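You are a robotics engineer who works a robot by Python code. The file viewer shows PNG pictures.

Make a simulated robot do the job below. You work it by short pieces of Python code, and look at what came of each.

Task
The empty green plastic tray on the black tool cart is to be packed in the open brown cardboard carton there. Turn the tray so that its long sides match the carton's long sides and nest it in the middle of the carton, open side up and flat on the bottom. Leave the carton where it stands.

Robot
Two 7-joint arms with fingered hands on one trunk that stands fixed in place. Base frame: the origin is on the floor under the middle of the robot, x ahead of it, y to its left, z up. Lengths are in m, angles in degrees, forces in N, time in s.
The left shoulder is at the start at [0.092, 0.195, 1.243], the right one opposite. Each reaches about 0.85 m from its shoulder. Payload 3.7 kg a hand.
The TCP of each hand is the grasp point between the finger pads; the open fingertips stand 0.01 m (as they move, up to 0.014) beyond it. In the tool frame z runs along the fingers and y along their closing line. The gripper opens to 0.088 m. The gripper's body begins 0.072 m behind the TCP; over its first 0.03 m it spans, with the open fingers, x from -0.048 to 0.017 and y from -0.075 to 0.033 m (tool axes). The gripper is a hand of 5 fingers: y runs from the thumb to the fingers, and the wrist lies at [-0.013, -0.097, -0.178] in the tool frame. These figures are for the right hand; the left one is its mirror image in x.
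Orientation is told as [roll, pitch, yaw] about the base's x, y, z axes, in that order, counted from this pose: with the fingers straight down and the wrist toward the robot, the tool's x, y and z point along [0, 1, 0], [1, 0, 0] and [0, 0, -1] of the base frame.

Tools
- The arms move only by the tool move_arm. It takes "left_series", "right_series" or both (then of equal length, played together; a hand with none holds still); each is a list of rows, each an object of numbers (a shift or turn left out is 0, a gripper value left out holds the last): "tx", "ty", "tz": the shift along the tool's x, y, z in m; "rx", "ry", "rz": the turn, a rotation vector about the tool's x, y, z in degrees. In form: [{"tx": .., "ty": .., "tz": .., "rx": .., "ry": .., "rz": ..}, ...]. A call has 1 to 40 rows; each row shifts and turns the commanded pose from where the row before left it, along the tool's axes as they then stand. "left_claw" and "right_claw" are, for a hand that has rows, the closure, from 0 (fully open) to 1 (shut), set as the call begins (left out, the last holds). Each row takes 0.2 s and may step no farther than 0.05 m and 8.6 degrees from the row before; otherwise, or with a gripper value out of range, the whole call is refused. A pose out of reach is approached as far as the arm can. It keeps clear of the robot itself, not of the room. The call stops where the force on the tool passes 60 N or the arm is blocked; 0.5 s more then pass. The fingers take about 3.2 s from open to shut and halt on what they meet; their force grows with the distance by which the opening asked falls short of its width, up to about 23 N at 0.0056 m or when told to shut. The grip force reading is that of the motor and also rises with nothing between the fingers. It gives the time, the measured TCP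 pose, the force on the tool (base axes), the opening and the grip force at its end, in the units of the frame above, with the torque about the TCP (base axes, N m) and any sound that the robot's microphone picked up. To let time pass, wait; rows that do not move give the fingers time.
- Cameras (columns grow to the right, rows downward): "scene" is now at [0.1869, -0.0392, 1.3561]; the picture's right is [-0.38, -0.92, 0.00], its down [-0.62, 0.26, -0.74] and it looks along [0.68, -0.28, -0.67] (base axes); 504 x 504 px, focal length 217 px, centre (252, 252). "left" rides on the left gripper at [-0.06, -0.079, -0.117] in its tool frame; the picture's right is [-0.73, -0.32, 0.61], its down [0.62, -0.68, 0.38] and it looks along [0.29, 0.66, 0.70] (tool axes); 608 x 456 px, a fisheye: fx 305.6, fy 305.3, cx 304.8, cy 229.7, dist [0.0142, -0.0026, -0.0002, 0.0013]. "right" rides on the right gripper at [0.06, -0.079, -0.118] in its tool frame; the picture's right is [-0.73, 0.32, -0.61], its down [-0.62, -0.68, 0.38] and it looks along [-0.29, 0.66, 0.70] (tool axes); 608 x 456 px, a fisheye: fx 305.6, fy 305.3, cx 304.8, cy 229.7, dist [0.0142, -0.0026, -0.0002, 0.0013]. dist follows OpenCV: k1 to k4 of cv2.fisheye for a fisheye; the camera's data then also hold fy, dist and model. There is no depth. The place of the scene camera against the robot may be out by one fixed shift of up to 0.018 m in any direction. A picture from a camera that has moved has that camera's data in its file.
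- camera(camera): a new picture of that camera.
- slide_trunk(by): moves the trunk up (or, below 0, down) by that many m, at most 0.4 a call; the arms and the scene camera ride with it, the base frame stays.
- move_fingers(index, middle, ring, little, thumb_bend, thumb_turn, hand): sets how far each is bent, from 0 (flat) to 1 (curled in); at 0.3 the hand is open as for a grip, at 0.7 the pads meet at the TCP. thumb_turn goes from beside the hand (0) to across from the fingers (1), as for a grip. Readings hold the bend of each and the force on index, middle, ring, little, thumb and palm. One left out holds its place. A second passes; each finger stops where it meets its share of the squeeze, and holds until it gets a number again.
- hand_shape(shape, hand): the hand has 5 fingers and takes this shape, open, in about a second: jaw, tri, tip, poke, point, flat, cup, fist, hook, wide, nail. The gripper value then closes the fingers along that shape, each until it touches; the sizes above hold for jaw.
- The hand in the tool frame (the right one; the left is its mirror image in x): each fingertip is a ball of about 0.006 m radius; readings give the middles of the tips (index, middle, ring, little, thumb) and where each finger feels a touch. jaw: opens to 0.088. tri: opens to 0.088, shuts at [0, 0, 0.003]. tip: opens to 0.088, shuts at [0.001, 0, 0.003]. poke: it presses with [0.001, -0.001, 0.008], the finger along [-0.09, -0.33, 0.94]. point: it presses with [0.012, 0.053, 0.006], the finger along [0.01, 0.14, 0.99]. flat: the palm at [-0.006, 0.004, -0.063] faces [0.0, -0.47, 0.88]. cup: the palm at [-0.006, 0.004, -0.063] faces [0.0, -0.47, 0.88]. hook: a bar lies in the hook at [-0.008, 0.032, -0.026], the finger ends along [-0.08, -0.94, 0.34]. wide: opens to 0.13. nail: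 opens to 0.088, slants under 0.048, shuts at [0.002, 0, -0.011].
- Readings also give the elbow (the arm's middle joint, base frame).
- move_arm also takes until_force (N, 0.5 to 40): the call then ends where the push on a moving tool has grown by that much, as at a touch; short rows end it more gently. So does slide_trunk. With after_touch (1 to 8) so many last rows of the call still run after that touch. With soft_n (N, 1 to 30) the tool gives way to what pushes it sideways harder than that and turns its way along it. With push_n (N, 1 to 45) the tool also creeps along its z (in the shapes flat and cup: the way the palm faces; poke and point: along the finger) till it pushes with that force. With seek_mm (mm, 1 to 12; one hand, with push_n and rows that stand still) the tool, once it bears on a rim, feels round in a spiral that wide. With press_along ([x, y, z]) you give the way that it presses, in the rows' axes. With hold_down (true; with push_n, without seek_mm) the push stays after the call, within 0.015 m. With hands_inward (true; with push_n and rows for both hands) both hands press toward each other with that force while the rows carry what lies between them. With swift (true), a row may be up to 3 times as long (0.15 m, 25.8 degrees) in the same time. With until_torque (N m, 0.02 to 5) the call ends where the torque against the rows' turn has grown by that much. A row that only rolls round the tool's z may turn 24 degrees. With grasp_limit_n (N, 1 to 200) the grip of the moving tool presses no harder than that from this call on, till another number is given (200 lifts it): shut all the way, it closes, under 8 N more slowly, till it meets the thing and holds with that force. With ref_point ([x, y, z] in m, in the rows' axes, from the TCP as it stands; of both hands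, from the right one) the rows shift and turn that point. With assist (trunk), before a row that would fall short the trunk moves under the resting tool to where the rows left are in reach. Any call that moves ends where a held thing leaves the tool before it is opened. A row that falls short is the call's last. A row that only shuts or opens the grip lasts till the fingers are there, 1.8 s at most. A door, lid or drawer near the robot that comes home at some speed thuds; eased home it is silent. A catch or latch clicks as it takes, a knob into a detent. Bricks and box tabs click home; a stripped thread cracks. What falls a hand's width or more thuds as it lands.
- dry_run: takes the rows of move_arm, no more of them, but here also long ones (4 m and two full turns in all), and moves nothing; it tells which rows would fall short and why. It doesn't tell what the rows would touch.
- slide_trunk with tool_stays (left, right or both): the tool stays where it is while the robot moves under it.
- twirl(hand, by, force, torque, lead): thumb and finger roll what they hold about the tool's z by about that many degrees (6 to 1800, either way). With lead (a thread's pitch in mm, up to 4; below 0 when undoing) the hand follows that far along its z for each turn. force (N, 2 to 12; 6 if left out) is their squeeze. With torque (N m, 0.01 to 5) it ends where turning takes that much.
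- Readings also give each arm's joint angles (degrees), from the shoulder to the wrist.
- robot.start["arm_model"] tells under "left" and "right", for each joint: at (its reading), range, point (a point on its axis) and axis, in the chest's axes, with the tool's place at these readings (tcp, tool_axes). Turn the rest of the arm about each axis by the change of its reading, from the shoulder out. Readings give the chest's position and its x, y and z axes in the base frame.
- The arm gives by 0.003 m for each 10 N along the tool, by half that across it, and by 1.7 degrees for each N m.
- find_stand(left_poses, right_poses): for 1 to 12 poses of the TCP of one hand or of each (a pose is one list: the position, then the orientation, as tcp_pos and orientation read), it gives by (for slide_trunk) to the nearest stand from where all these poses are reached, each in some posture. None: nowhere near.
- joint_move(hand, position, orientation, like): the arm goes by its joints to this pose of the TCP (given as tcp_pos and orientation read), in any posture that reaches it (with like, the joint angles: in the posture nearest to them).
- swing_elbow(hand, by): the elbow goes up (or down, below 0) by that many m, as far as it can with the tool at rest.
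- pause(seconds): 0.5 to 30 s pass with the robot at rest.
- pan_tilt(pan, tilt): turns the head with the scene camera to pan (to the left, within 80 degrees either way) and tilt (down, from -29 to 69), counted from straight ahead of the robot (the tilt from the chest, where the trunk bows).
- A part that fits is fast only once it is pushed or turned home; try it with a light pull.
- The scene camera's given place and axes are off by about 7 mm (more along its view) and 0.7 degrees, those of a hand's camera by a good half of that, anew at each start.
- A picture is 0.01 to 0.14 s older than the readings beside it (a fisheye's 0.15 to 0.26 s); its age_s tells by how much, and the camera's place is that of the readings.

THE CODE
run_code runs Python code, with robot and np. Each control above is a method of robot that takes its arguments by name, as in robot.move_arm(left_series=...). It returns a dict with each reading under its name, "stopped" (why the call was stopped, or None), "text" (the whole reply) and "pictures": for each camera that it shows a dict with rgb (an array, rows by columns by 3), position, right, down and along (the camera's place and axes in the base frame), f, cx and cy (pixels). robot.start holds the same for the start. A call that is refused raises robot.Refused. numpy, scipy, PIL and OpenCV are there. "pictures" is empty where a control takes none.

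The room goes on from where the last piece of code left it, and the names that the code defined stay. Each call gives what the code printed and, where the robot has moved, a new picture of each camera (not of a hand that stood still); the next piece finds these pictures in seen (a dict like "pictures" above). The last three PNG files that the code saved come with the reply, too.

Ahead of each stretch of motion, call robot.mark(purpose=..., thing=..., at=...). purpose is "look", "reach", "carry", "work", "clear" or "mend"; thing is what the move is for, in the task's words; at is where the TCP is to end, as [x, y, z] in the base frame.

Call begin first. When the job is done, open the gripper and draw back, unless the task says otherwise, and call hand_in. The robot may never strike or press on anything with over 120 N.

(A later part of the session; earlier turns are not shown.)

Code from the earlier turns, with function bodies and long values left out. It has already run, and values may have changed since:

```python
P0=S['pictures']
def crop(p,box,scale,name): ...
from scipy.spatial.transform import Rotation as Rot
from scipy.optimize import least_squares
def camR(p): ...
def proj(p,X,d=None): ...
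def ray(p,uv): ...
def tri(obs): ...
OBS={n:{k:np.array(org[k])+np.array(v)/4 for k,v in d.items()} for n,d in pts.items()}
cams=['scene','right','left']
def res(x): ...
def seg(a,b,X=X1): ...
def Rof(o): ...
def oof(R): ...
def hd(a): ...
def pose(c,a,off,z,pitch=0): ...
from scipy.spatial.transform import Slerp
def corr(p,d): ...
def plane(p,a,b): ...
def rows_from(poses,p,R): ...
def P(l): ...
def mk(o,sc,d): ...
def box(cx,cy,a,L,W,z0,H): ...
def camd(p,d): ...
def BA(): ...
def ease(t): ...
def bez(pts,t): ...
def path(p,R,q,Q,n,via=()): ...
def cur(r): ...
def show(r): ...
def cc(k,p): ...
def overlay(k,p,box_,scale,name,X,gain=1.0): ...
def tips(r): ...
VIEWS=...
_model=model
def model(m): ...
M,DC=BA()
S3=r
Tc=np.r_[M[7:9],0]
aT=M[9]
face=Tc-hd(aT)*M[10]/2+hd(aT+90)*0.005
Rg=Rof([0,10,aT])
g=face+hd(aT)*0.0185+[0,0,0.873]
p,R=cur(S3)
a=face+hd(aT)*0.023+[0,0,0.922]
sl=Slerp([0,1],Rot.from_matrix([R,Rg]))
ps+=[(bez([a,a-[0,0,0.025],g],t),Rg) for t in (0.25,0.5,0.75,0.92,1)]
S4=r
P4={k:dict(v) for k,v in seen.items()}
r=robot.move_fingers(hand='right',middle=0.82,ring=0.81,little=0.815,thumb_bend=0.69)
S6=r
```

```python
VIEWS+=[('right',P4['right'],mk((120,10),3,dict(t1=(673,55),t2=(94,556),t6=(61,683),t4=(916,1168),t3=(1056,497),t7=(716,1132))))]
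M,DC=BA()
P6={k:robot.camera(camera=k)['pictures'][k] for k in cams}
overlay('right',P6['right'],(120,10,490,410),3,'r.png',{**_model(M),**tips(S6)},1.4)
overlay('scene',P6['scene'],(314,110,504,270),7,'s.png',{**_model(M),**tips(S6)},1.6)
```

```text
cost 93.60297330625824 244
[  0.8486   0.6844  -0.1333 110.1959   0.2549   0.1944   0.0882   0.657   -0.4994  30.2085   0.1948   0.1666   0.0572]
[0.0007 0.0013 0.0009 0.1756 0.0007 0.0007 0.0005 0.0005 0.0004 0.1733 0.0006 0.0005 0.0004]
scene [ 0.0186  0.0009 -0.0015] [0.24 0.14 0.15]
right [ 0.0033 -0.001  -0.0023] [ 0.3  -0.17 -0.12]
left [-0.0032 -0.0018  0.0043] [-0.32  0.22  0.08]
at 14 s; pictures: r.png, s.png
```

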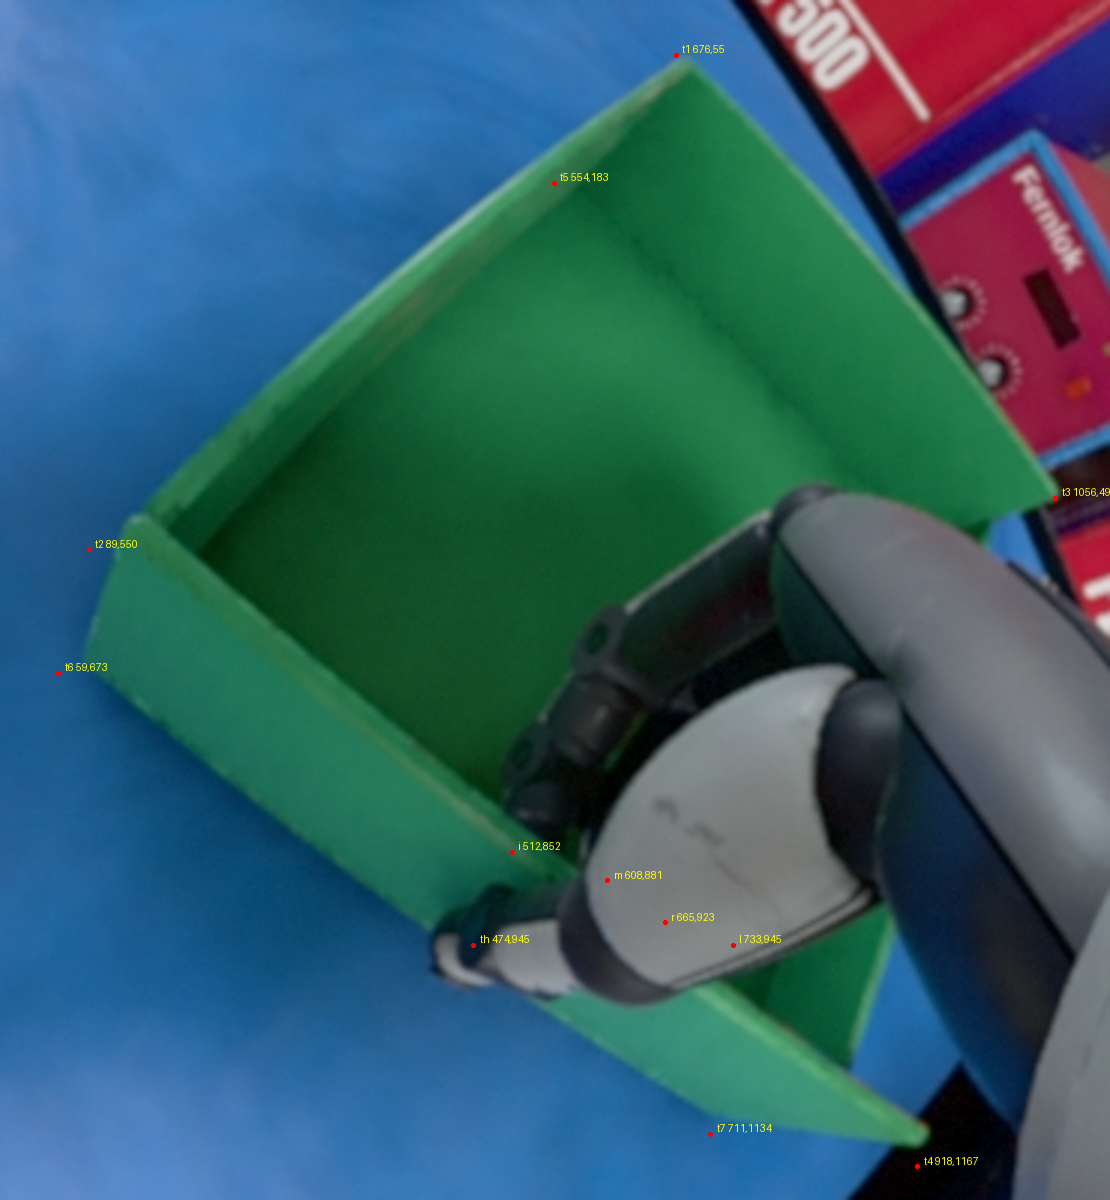

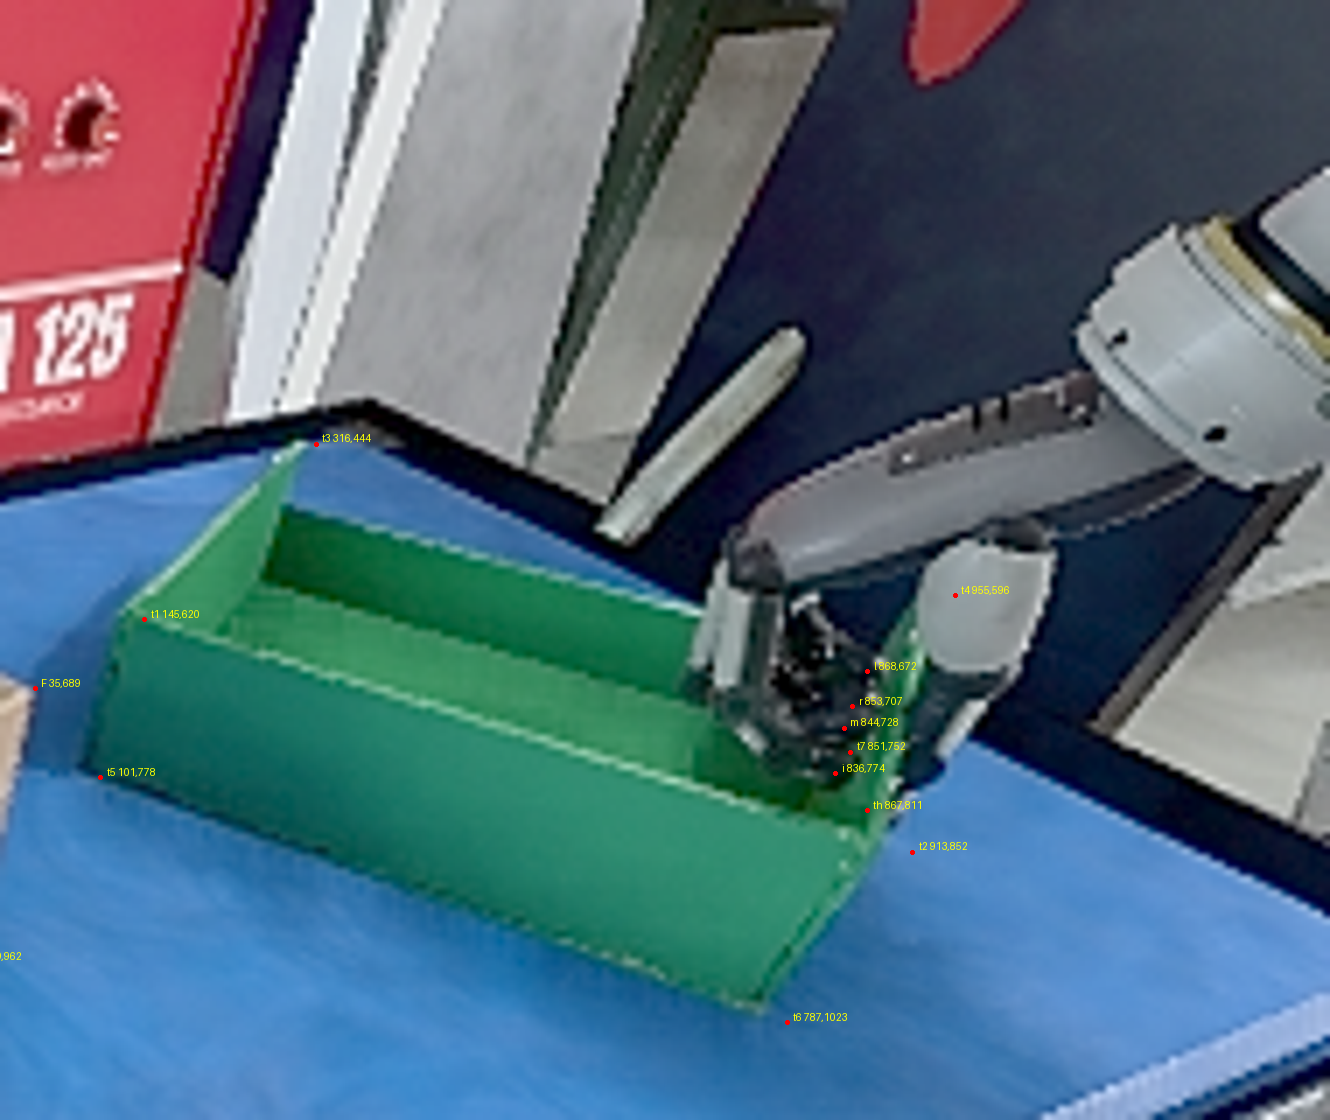

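```python
Tc=np.r_[M[7:9],0];Cc=np.r_[M[1:3],0]; aC=M[3]
goal=Cc-hd(aC)*0.083+hd(aC+90)*0.005+[0,0,0.877]
robot.mark(purpose='carry',thing='green plastic tray',at=[float(v) for v in goal])
p,R=cur(S6)
ps=[(p+[0,0,z],R) for z in (0.004,0.011,0.021,0.033,0.045,0.055)]
r=robot.move_arm(right_series=rows_from(ps,p,R)); show(r); S7=r
```

```text
clock: 15.3
left_tcp_pos: [0.5162, -0.0166, 1.1575]
right_tcp_pos: [0.5876, -0.5333, 0.9271]
right_orientation: [0.0, 10.3, 30.3]
right_ft_force: [0.4, 0.6, -1.6]
right_wrist_torque: [-0.07, 0.12, 0.02]
right_grip_width: 0.0037
right_finger_force: 12.6
right_shape: fingers
right_bend: [0.78, 0.81, 0.8, 0.81, 0.7, 1.0]
right_finger forces: [4.9, 6.7, 1.4, 0.0, 11.9, 0.0]
right_fingertips: [[0.0037, -0.0075, -0.0079], [-0.0088, -0.0068, -0.0168], [-0.0205, -0.0085, -0.0178], [-0.0292, -0.0093, -0.0251], [-0.0002, -0.0198, 0.0051]]
right_touch: [[0.0052, -0.012, -0.0063], [-0.0044, -0.0133, -0.0137], [-0.0239, -0.0124, -0.0163], -, [-0.0011, -0.016, 0.0048]]
right_joint angles: [106.2, 98.0, -51.2, 92.7, 109.1, -78.9, -33.9]
right_elbow: [0.2381, -0.5283, 1.0582]
right joints allow a turn about the tool's z of: [100.0, -50.0]
trunk travel left (down, up): [-0.061, 0.354]
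chest position: [0.2376, 0.0001, 1.0437]
chest axes: [[0.7218, 0.0, -0.6921], [0.0, 1.0, 0.0], [0.6921, 0.0, 0.7218]]
head pan, tilt: [-22.4, 42.3]
stopped None
at 15 s; pictures: scene, right
```

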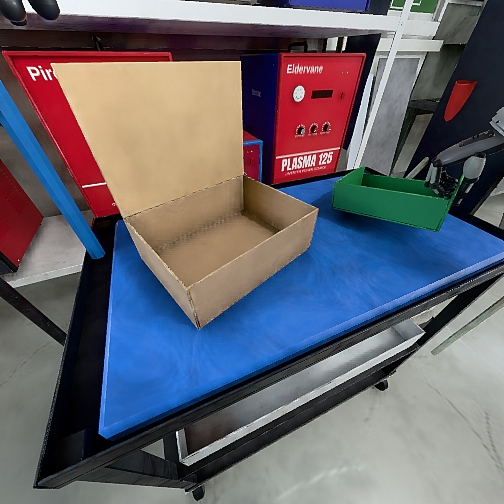

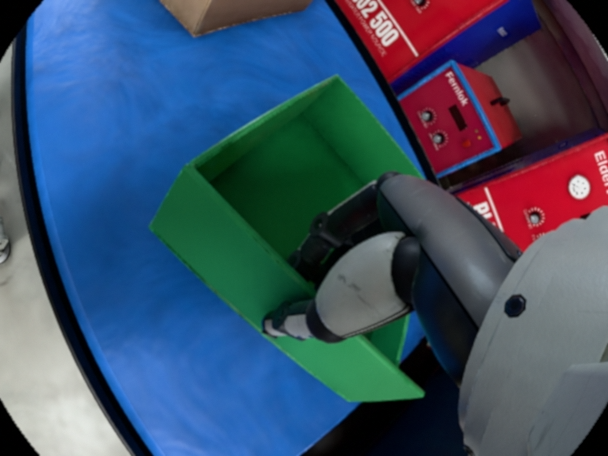

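```python
P7={k:dict(v) for k,v in seen.items()}
overlay('right',P7['right'],(120,10,490,410),3,'r.png',{'H':_model(M)['H']},1.4)
overlay('scene',P7['scene'],(314,110,504,270),7,'s.png',{},1.6)
```

```text
at 15 s; pictures: r.png, s.png
```

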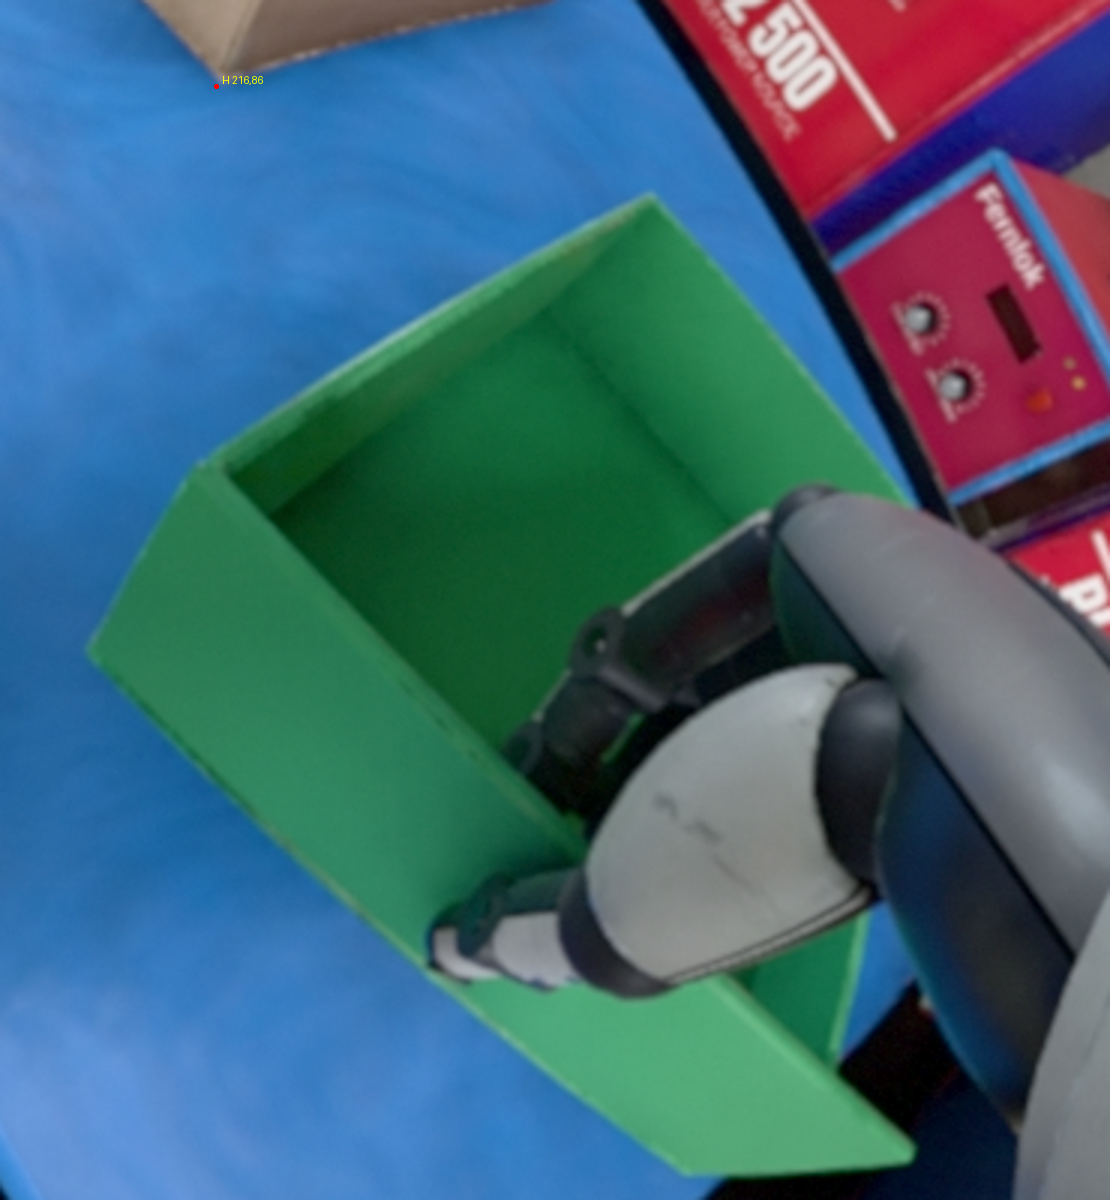

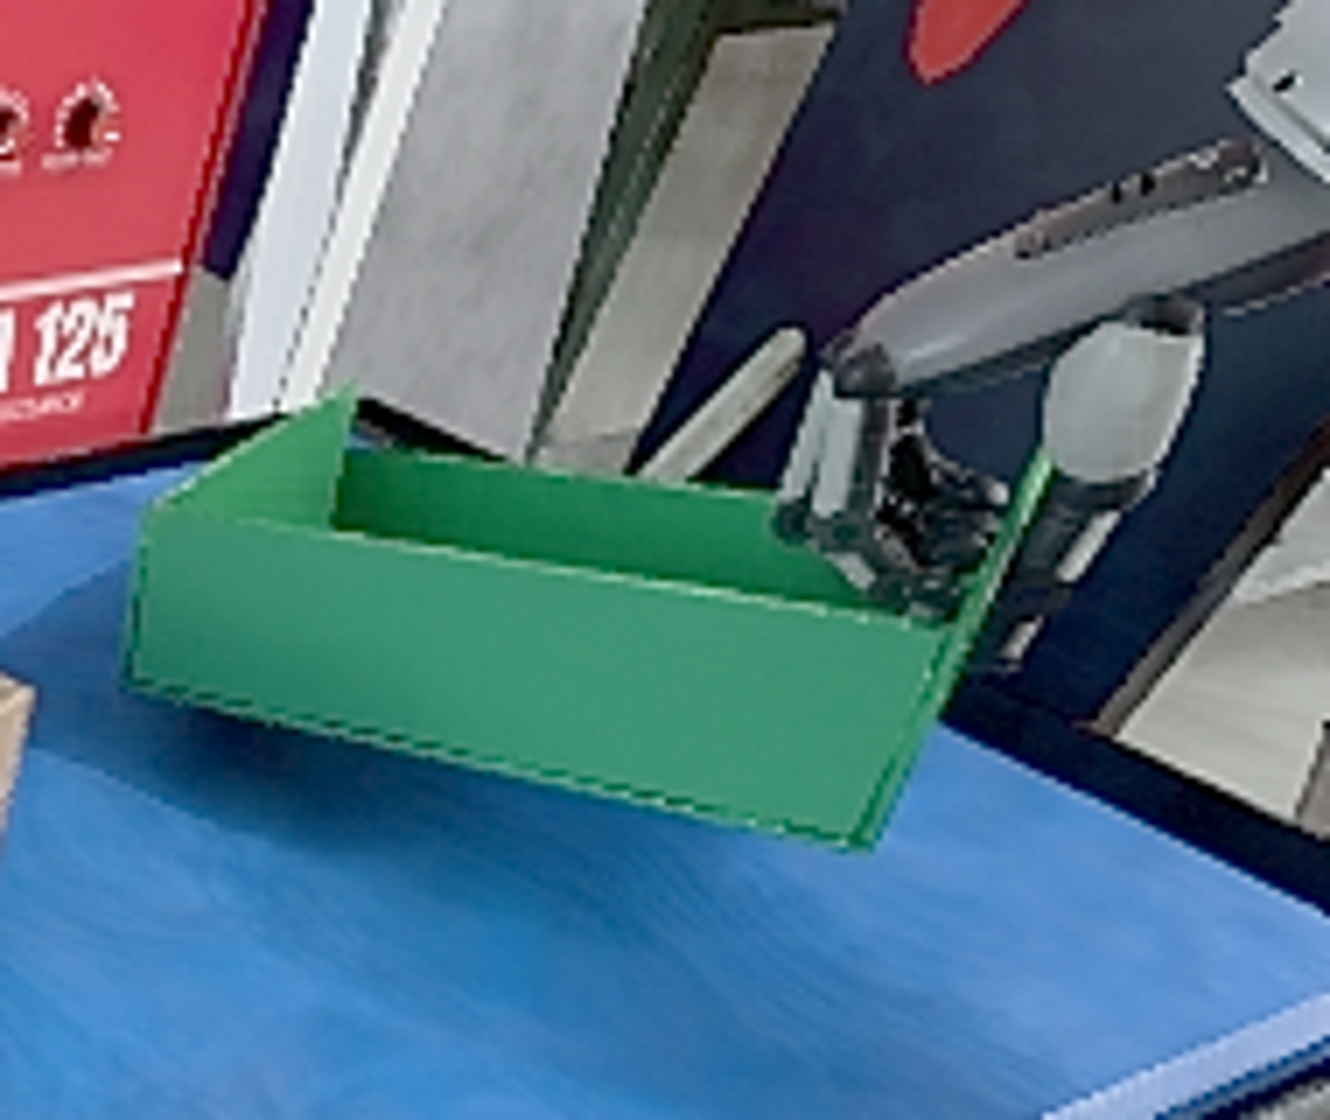

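```python
TL,TW,TH=M[10:13]
TP={n:np.array([i*TL/2,j*TW/2,k*TH]) for n,(i,j,k) in dict(t1=(1,1,1),t2=(-1,1,1),t3=(1,-1,1),t4=(-1,-1,1),t5=(1,1,0),t6=(-1,1,0),t7=(-1,-1,0),t8=(1,-1,0)).items()}
def trayX(x):
    Q=Rot.from_euler('xyz',x[3:],degrees=True).as_matrix(); return {n:x[:3]+Q@v for n,v in TP.items()}
def fit_tray(views,x0):
    def res(x):
        X=trayX(x); return np.concatenate([(proj(cc(k,p),np.array([X[n] for n in o]))-np.array(list(o.values()))).ravel() for k,p,o in views])
    s=least_squares(res,x0,x_scale=[.01]*3+[1]*3); print('rms',np.sqrt(np.mean(s.fun**2)).round(2),np.round(s.x,4)); return s.x
vr=('right',P7['right'],mk((120,10),3,dict(t1=(651,191),t2=(195,467),t6=(87,655),t4=(914,1163),t7=(685,1176))))
vs=('scene',P7['scene'],mk((314,110),7,dict(t1=(142,510),t2=(972,632),t3=(355,385),t5=(119,686),t6=(870,856))))
x0=np.r_[0.66,-0.5,0.89,0,5,28]
fit_tray([vr],x0);fit_tray([vs],x0);x7=fit_tray([vr,vs],x0)
for n,v in trayX(x7).items(): print(n,np.round(v,4))
q=robot.camera(camera='right')['pictures']['right']
overlay('right',q,(120,10,490,410),3,'r.png',{**trayX(x7),'H':_model(M)['H']},1.4)
```

```text
rms 0.67 [ 0.6575 -0.511   0.8792  0.2178 12.6301 23.9224]
rms 0.08 [ 0.6561 -0.5015  0.8862  2.7303  8.8649 24.7122]
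rms 1.87 [ 0.6578 -0.5106  0.8814  0.5722 11.7263 24.089 ]
t1 [ 0.7219 -0.3913  0.9184]
t2 [ 0.5478 -0.4692  0.958 ]
t3 [ 0.7896 -0.5436  0.9168]
t4 [ 0.6155 -0.6214  0.9563]
t5 [ 0.711  -0.3956  0.8624]
t6 [ 0.5369 -0.4734  0.902 ]
t7 [ 0.6046 -0.6257  0.9003]
t8 [ 0.7787 -0.5478  0.8608]
at 15 s; pictures: r.png
```

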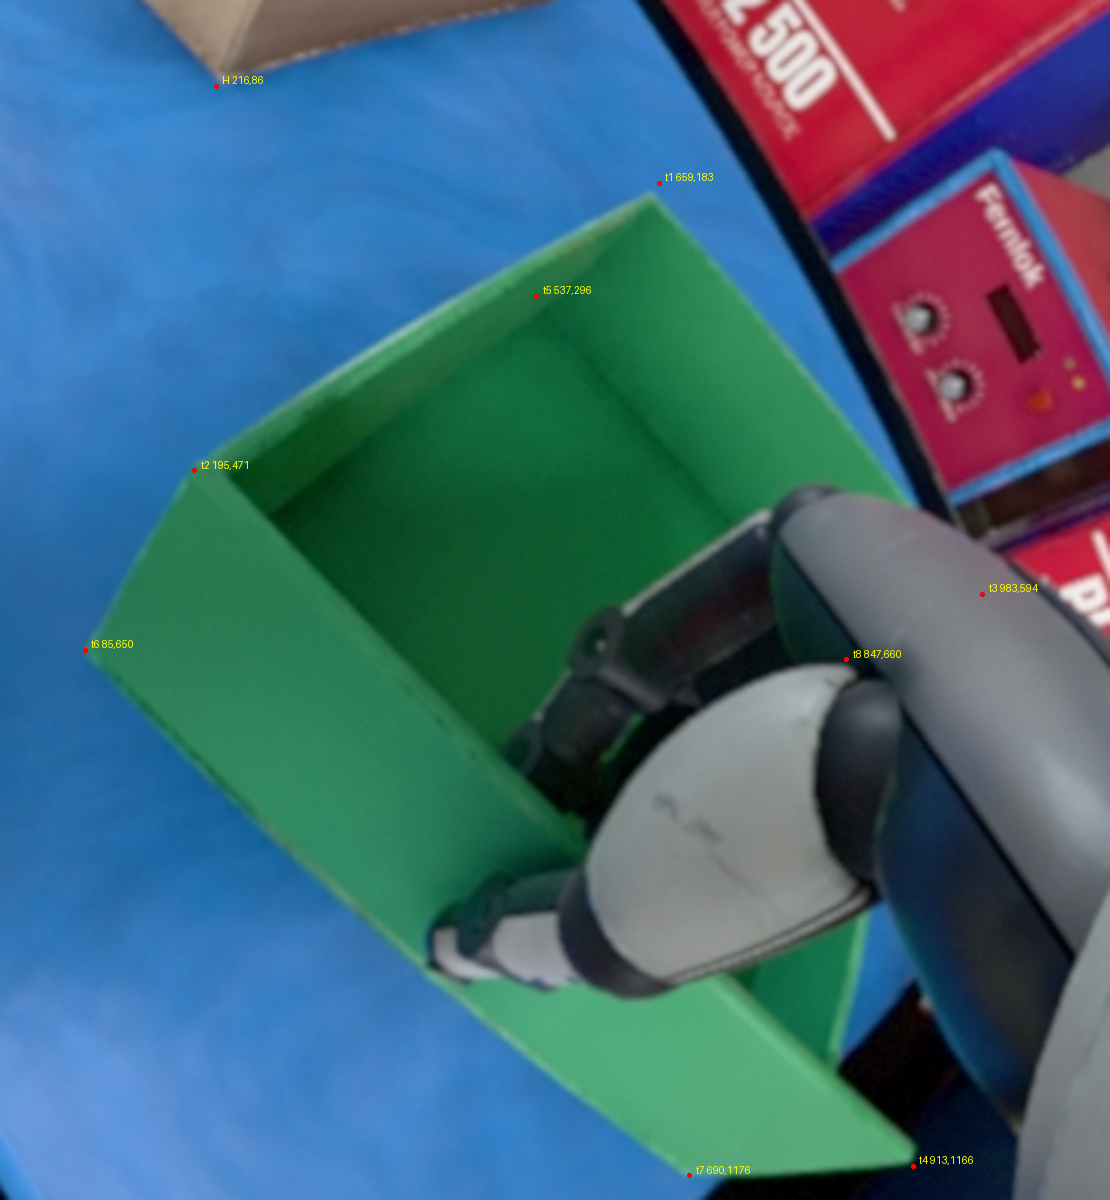

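```python
x7=fit_tray([vr],x0)
def rel(x,r):
    p,R=cur(r); Q=Rot.from_euler('xyz',x[3:],degrees=True).as_matrix(); return Q.T@(p-x[:3]),Q.T@R
REL=rel(x7,S7); print(REL[0])
def tool(x):
    Q=Rot.from_euler('xyz',x[3:],degrees=True).as_matrix(); return np.array(x[:3])+Q@REL[0],Q@REL[1]
u,v=hd(aC),hd(aC+90); zr=M[0]+M[6]
end=Cc+v*0.006+u*0.002+[0,0,0.972]
n=26; xs=[]
for i in range(1,n+1):
    t=i/n; te=ease(t)
    c=bez([x7[:3],x7[:3]+[0,0,0.125],[0.665,-0.37,0.985],end-u*0.09+v*0.02+[0,0,0.012],end],te)
    w=ease(min(1,t/0.85)); w2=ease(min(1,t/0.4))
    xs.append(np.r_[c,x7[3]*(1-w),x7[4]+(4-x7[4])*w2,x7[5]+(aC-x7[5])*w])
edges=[('t5','t6'),('t6','t7'),('t7','t8'),('t8','t5'),('t1','t2'),('t2','t4'),('t4','t3'),('t3','t1')]
def clear(x):
    X=trayX(x); pts=np.concatenate([np.linspace(X[a],X[b],30) for a,b in edges])
    l=np.c_[(pts-Cc)@u,(pts-Cc)@v,pts[:,2]]
    def db(lo,hi): return np.linalg.norm(np.maximum(np.maximum(lo-l,l-hi),0),axis=1).min()
    return round(db(np.array([-M[4]/2,-M[5]/2,0]),np.array([M[4]/2,M[5]/2,zr])),3),round(db(np.array([-M[4]/2,-M[5]/2,zr]),np.array([M[4]/2,-M[5]/2+0.004,zr+0.2])),3),round(l[:,2].min(),3)
p,R=cur(S7); rows=rows_from([tool(x) for x in xs],p,R)
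for x,w in zip(xs,rows): print(np.round(x,3),clear(x),round(np.linalg.norm([w['tx'],w['ty'],w['tz']]),3),round(np.linalg.norm([w['rx'],w['ry'],w['rz']]),1))
print(tool(xs[-1])[0],oof(tool(xs[-1])[1]))
xf=np.r_[Cc+[0,0,0.835],0,10,aC]
print(robot.dry_run(right_series=rows_from([tool(x) for x in xs]+[tool(xf)],p,R))['text'])
for nme in 'AB':
    X,e=tri([(cc(k,P0[k]),OBS[nme][k]) for k in cams]); print(nme,(X-Cc)@u,(X-Cc)@v,X[2])
```

```text
rms 0.67 [ 0.6575 -0.511   0.8792  0.2178 12.6301 23.9224]
[-0.08161819  0.00807648  0.03075147]
[ 0.657 -0.511  0.881  0.216 12.406 24.436] (np.float64(0.127), np.float64(0.196), np.float64(0.86)) 0.002 0.6
[ 0.657 -0.511  0.887  0.213 11.795 25.914] (np.float64(0.124), np.float64(0.196), np.float64(0.867)) 0.006 1.6
[ 0.658 -0.51   0.897  0.207 10.89  28.26 ] (np.float64(0.119), np.float64(0.195), np.float64(0.878)) 0.008 2.5
[ 0.658 -0.508  0.908  0.199  9.782 31.378] (np.float64(0.113), np.float64(0.196), np.float64(0.891)) 0.01 3.3
[ 0.658 -0.504  0.92   0.189  8.564 35.172] (np.float64(0.106), np.float64(0.196), np.float64(0.905)) 0.011 4.0
[ 0.658 -0.497  0.933  0.178  7.327 39.547] (np.float64(0.094), np.float64(0.196), np.float64(0.92)) 0.011 4.5
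[ 0.659 -0.487  0.944  0.166  6.164 44.406] (np.float64(0.08), np.float64(0.195), np.float64(0.934)) 0.012 5.0
[ 0.66  -0.474  0.955  0.153  5.167 49.653] (np.float64(0.064), np.float64(0.192), np.float64(0.946)) 0.013 5.3
[ 0.661 -0.457  0.964  0.139  4.427 55.193] (np.float64(0.049), np.float64(0.181), np.float64(0.956)) 0.015 5.6
[ 0.663 -0.438  0.971  0.124  4.037 60.929] (np.float64(0.038), np.float64(0.163), np.float64(0.964)) 0.018 5.8
[ 0.665 -0.415  0.976  0.11   4.    66.766] (np.float64(0.034), np.float64(0.137), np.float64(0.969)) 0.021 5.8
[ 0.667 -0.39   0.98   0.095  4.    72.608] (np.float64(0.037), np.float64(0.105), np.float64(0.973)) 0.024 5.8
[ 0.67  -0.363  0.982  0.08   4.    78.359] (np.float64(0.039), np.float64(0.074), np.float64(0.975)) 0.026 5.8
[ 0.672 -0.335  0.983  0.066  4.    83.923] (np.float64(0.04), np.float64(0.055), np.float64(0.976)) 0.028 5.6
[ 0.675 -0.307  0.983  0.053  4.    89.204] (np.float64(0.04), np.float64(0.048), np.float64(0.976)) 0.028 5.3
[ 0.677 -0.28   0.983  0.041  4.    94.106] (np.float64(0.039), np.float64(0.043), np.float64(0.976)) 0.028 4.9
[ 0.679 -0.254  0.982  0.029  4.    98.533] (np.float64(0.038), np.float64(0.038), np.float64(0.975)) 0.027 4.4
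[  0.68  -0.23   0.98   0.02   4.   102.39] (np.float64(0.037), np.float64(0.034), np.float64(0.973)) 0.026 3.9
[  0.681  -0.208   0.979   0.012   4.    105.58 ] (np.float64(0.035), np.float64(0.031), np.float64(0.972)) 0.023 3.2
[  0.681  -0.188   0.978   0.006   4.    108.007] (np.float64(0.034), np.float64(0.028), np.float64(0.971)) 0.02 2.4
[  0.681  -0.172   0.976   0.002   4.    109.576] (np.float64(0.033), np.float64(0.025), np.float64(0.969)) 0.017 1.6
[  0.68   -0.158   0.975   0.      4.    110.191] (np.float64(0.031), np.float64(0.022), np.float64(0.968)) 0.014 0.6
[  0.68   -0.147   0.974   0.      4.    110.196] (np.float64(0.03), np.float64(0.019), np.float64(0.967)) 0.011 0.0
[  0.679  -0.14    0.973   0.      4.    110.196] (np.float64(0.029), np.float64(0.017), np.float64(0.966)) 0.008 0.0
[  0.678  -0.135   0.972   0.      4.    110.196] (np.float64(0.029), np.float64(0.016), np.float64(0.965)) 0.005 0.0
[  0.678  -0.134   0.972   0.      4.    110.196] (np.float64(0.028), np.float64(0.016), np.float64(0.965)) 0.002 0.0
[ 0.69787755 -0.21069097  1.00836996] [ -1.17153452   1.74602789 116.4817357 ]
every row is in reach
right fingertips at the last pose, as now bent (base frame): [[0.7, -0.215, 0.889], [0.711, -0.207, 0.898], [0.723, -0.203, 0.9], [0.729, -0.199, 0.907], [0.71, -0.225, 0.878]]
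A 0.12747820408644997 -0.0986925747294831 1.125180668475665
B -0.12362300576052118 -0.0962224187474655 1.129762331725831
at 15 s; pictures: scene
```

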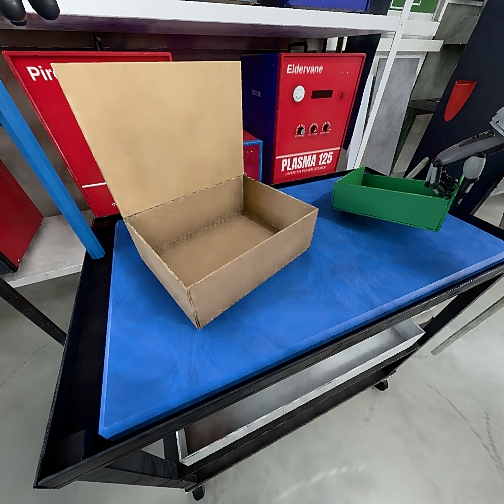

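```python
robot.mark(purpose='carry',thing='green plastic tray',at=[0.705,-0.208,0.88])
r=robot.move_arm(right_series=rows+[{},{}]); show(r); S8=r
```

```text
clock: 20.9
left_tcp_pos: [0.5164, -0.0166, 1.1574]
right_tcp_pos: [0.6963, -0.2104, 1.0104]
right_orientation: [-1.3, 1.7, 116.6]
right_ft_force: [-0.8, -0.2, -1.5]
right_mean force: [-0.45, -0.1, -1.73]
right_wrist_torque: [-0.13, -0.06, 0.03]
right_grip_width: 0.0057
right_finger_force: 12.6
right_shape: fingers
right_bend: [0.79, 0.81, 0.81, 0.81, 0.7, 0.99]
right_finger forces: [5.4, 7.6, 0.0, 0.1, 13.0, 0.0]
right_fingertips: [[0.0053, -0.0092, -0.0111], [-0.0076, -0.0101, -0.0152], [-0.0208, -0.0111, -0.0184], [-0.0292, -0.0093, -0.0251], [0.0019, -0.0213, 0.0053]]
right_touch: [[0.0061, -0.0135, -0.0076], [-0.0038, -0.0152, -0.0122], -, -, [0.0015, -0.0181, 0.0057]]
right_joint angles: [135.7, 46.4, -64.0, 81.1, 123.4, -106.7, -68.6]
right_elbow: [0.5018, -0.4162, 1.0539]
right joints allow a turn about the tool's z of: [190.0, -60.0]
trunk travel left (down, up): [-0.061, 0.354]
chest position: [0.2375, 0.0001, 1.0439]
chest axes: [[0.7222, 0.0, -0.6917], [0.0, 1.0, 0.0], [0.6917, 0.0, 0.7222]]
head pan, tilt: [-22.4, 42.3]
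stopped None
at 21 s; pictures: scene, right
```

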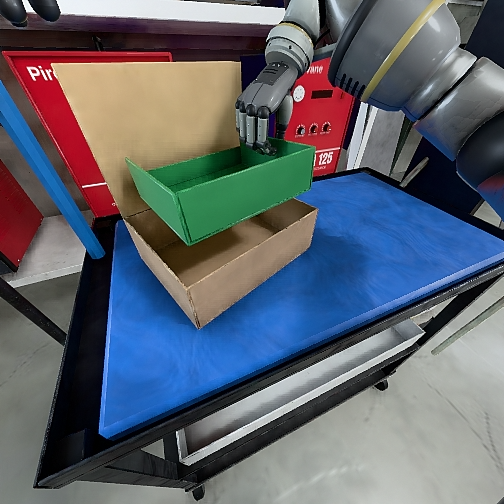

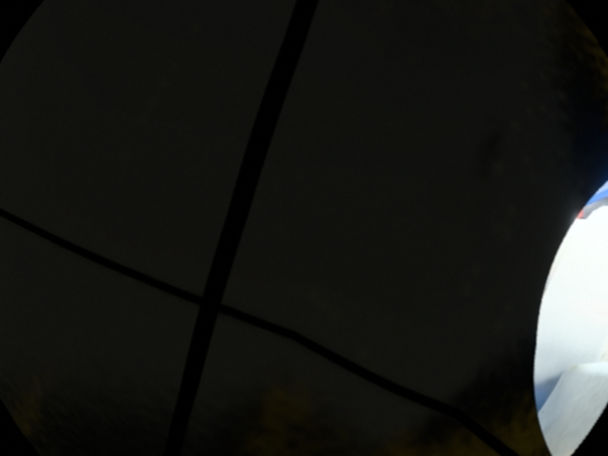

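```python
P8={k:robot.camera(camera=k)['pictures'][k] for k in ('scene','left')}
def trayfrom(r):
    p,R=cur(r); Q=R@REL[1].T; return np.r_[p-Q@REL[0],Rot.from_matrix(Q).as_euler('xyz',degrees=True)]
x8=trayfrom(S8); print(x8)
CX={n:_model(M)[n] for n in 'CDEFGH'}
overlay('scene',P8['scene'],(105,110,335,340),5,'s.png',{**trayX(x8),**CX},1.2)
overlay('left',P8['left'],(310,0,590,290),4,'l.png',{**trayX(x8),**CX},1.2)
```

```text
[  0.67640726  -0.13319125   0.97413017  -0.12288832   3.94018464 110.3094862 ]
at 21 s; pictures: s.png, l.png
```

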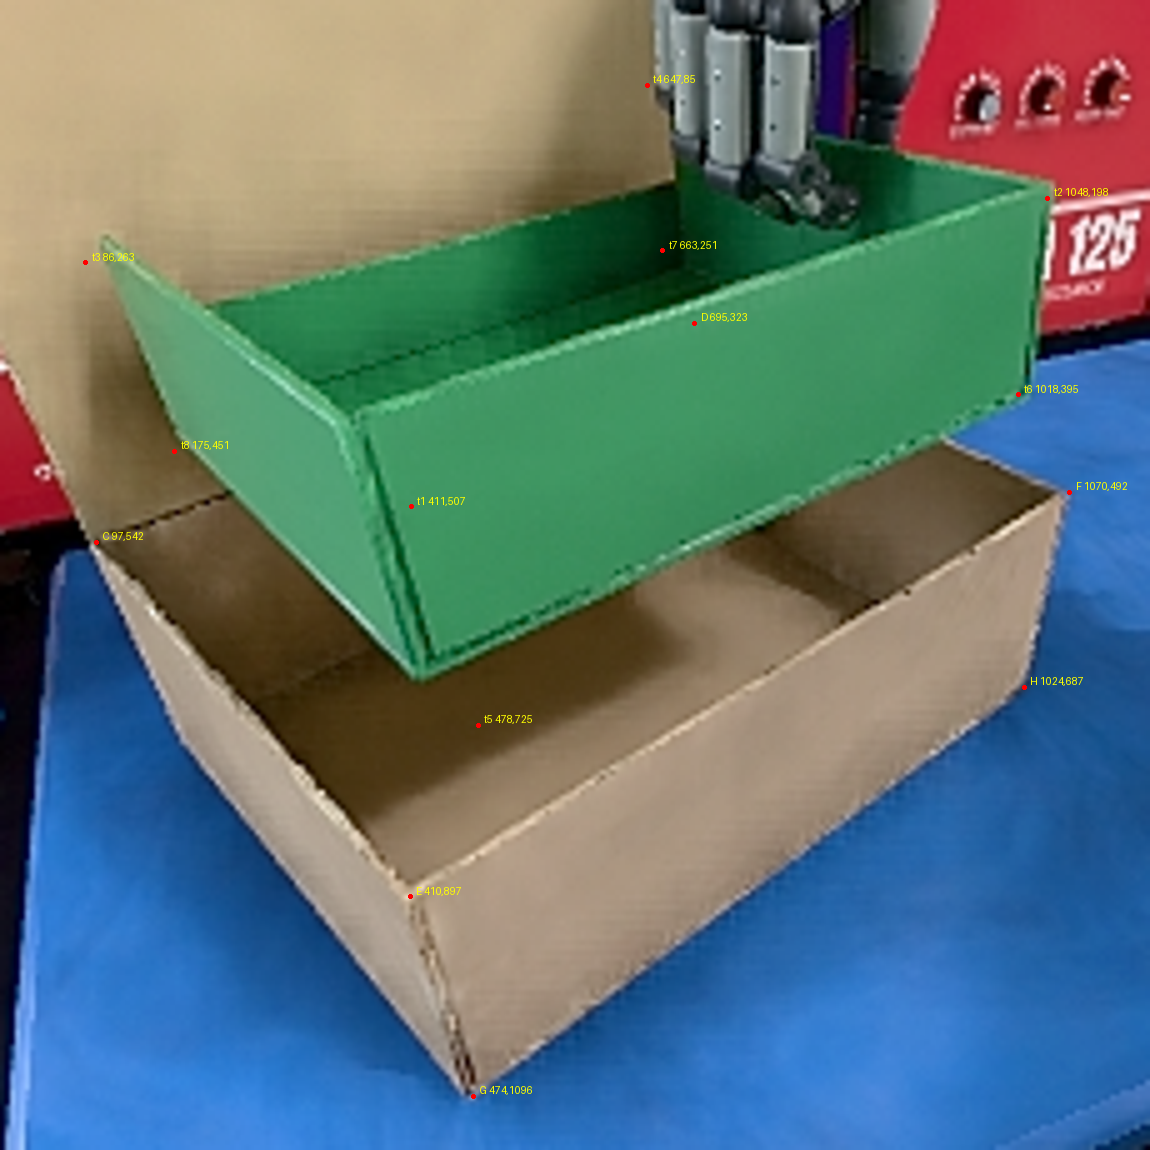

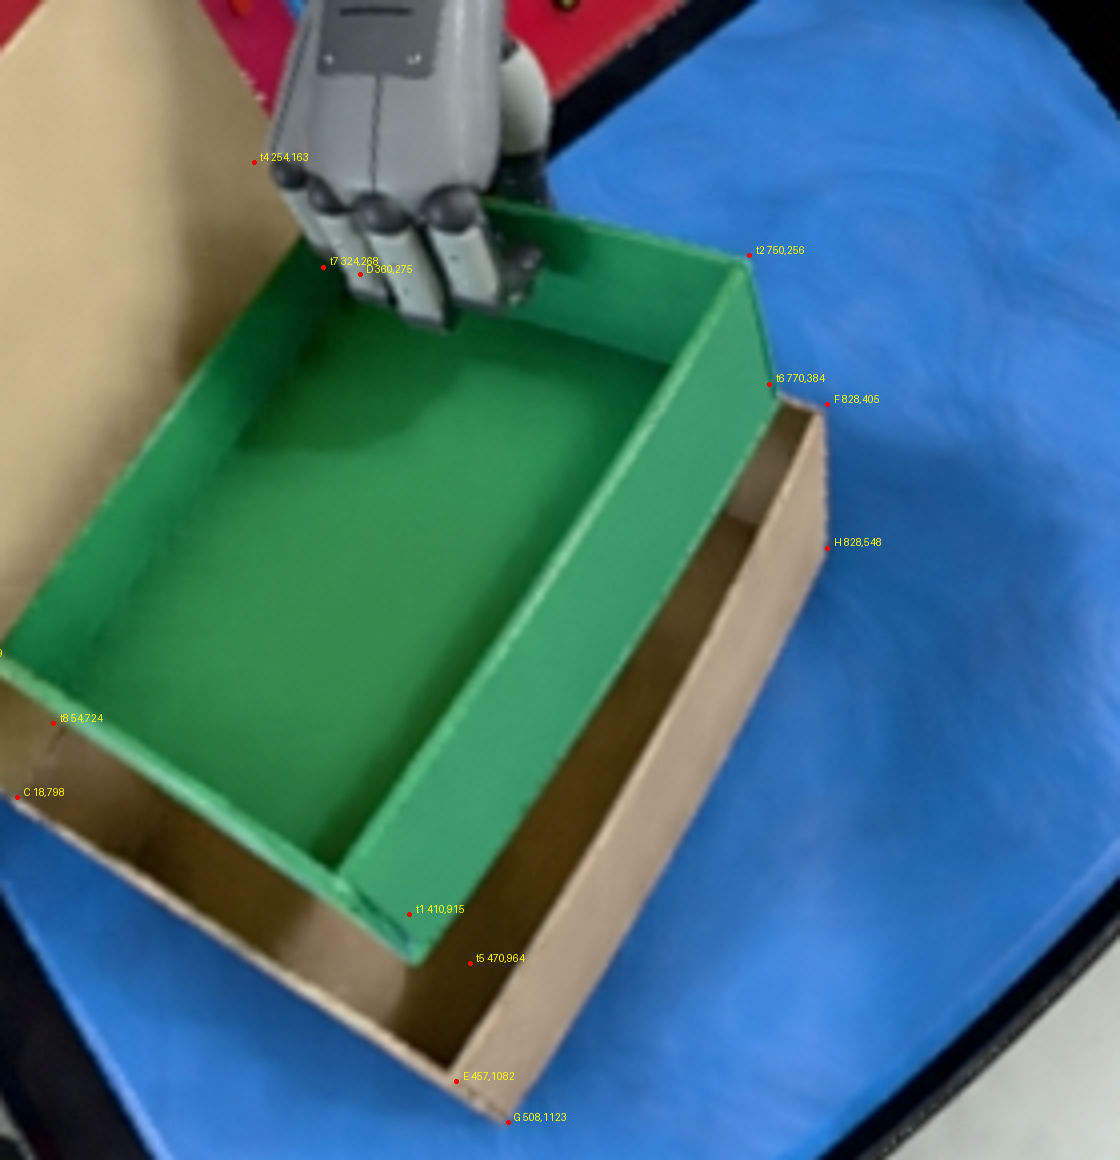

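```python
def refit(k,p,o):
    # small per-view camera correction on the carton's corners
    q=cc(k,p)
    f=lambda d:np.r_[((proj(q,np.array([CX[n] for n in o]),d)-np.array(list(o.values())))/0.5).ravel(),d/np.r_[[0.002]*3,[np.radians(0.3)]*3]]
    s=least_squares(f,np.zeros(6),x_scale=0.001); print(k,np.round(s.x[:3],4),np.round(np.degrees(s.x[3:]),2)); return corr(p,s.x)
ps_=refit('scene',P8['scene'],mk((105,110),5,dict(C=(94,543),E=(408,897),F=(1066,494),G=(469,1098),H=(1021,688))))
pl_=refit('left',P8['left'],mk((310,0),4,dict(C=(15,799),E=(455,1084),F=(825,409),G=(505,1125),H=(828,554))))
vs=('scene',ps_,mk((105,110),5,dict(t1=(345,424),t2=(1053,185),t3=(99,237),t5=(419,683),t6=(1028,398),t8=(180,435))))
vl=('left',pl_,mk((310,0),4,dict(t1=(339,897),t2=(749,260),t5=(416,968),t6=(780,398))))
for vv in ([vs],[vl],[vs,vl]):
    x8=fit_tray(vv,x8); print('  uv',(x8[:3]-Cc)@u,(x8[:3]-Cc)@v)
for n,X in trayX(x8).items(): print(n,np.round([(X-Cc)@u,(X-Cc)@v,X[2]],4))
print(rel(x8,S8)[0])
overlay('scene',ps_,(105,110,335,340),5,'s.png',{**trayX(x8),**CX},1.2)
overlay('left',pl_,(210,0,540,290),4,'l.png',{**trayX(x8),**CX},1.2)
```

```text
scene [-0.0003 -0.0001  0.0002] [-0.12 -0.02 -0.06]
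left [-0.0002  0.      0.0003] [-0.2  -0.05  0.06]
rms 0.32 [  0.6735  -0.1328   0.9783   3.9929   1.2267 106.1936]
  uv 0.004243994661815434 0.01008579603458746
rms 0.37 [  0.675   -0.1308   0.9803   3.453    1.5987 106.3908]
  uv 0.005600678970408041 0.007944242642201055
rms 0.76 [  0.6753  -0.1324   0.9781   3.8818   1.6026 106.1395]
  uv 0.00399064595728112 0.008276734890694528
t1 [0.1084 0.0803 1.038 ]
t2 [-0.0858  0.0941  1.0435]
t3 [ 0.0964 -0.0855  1.0267]
t4 [-0.0978 -0.0717  1.0322]
t5 [0.1071 0.0843 0.981 ]
t6 [-0.0871  0.0981  0.9864]
t7 [-0.0992 -0.0677  0.9751]
t8 [ 0.0951 -0.0815  0.9697]
[-0.08162643  0.00350341  0.02989908]
at 21 s; pictures: s.png, l.png
```

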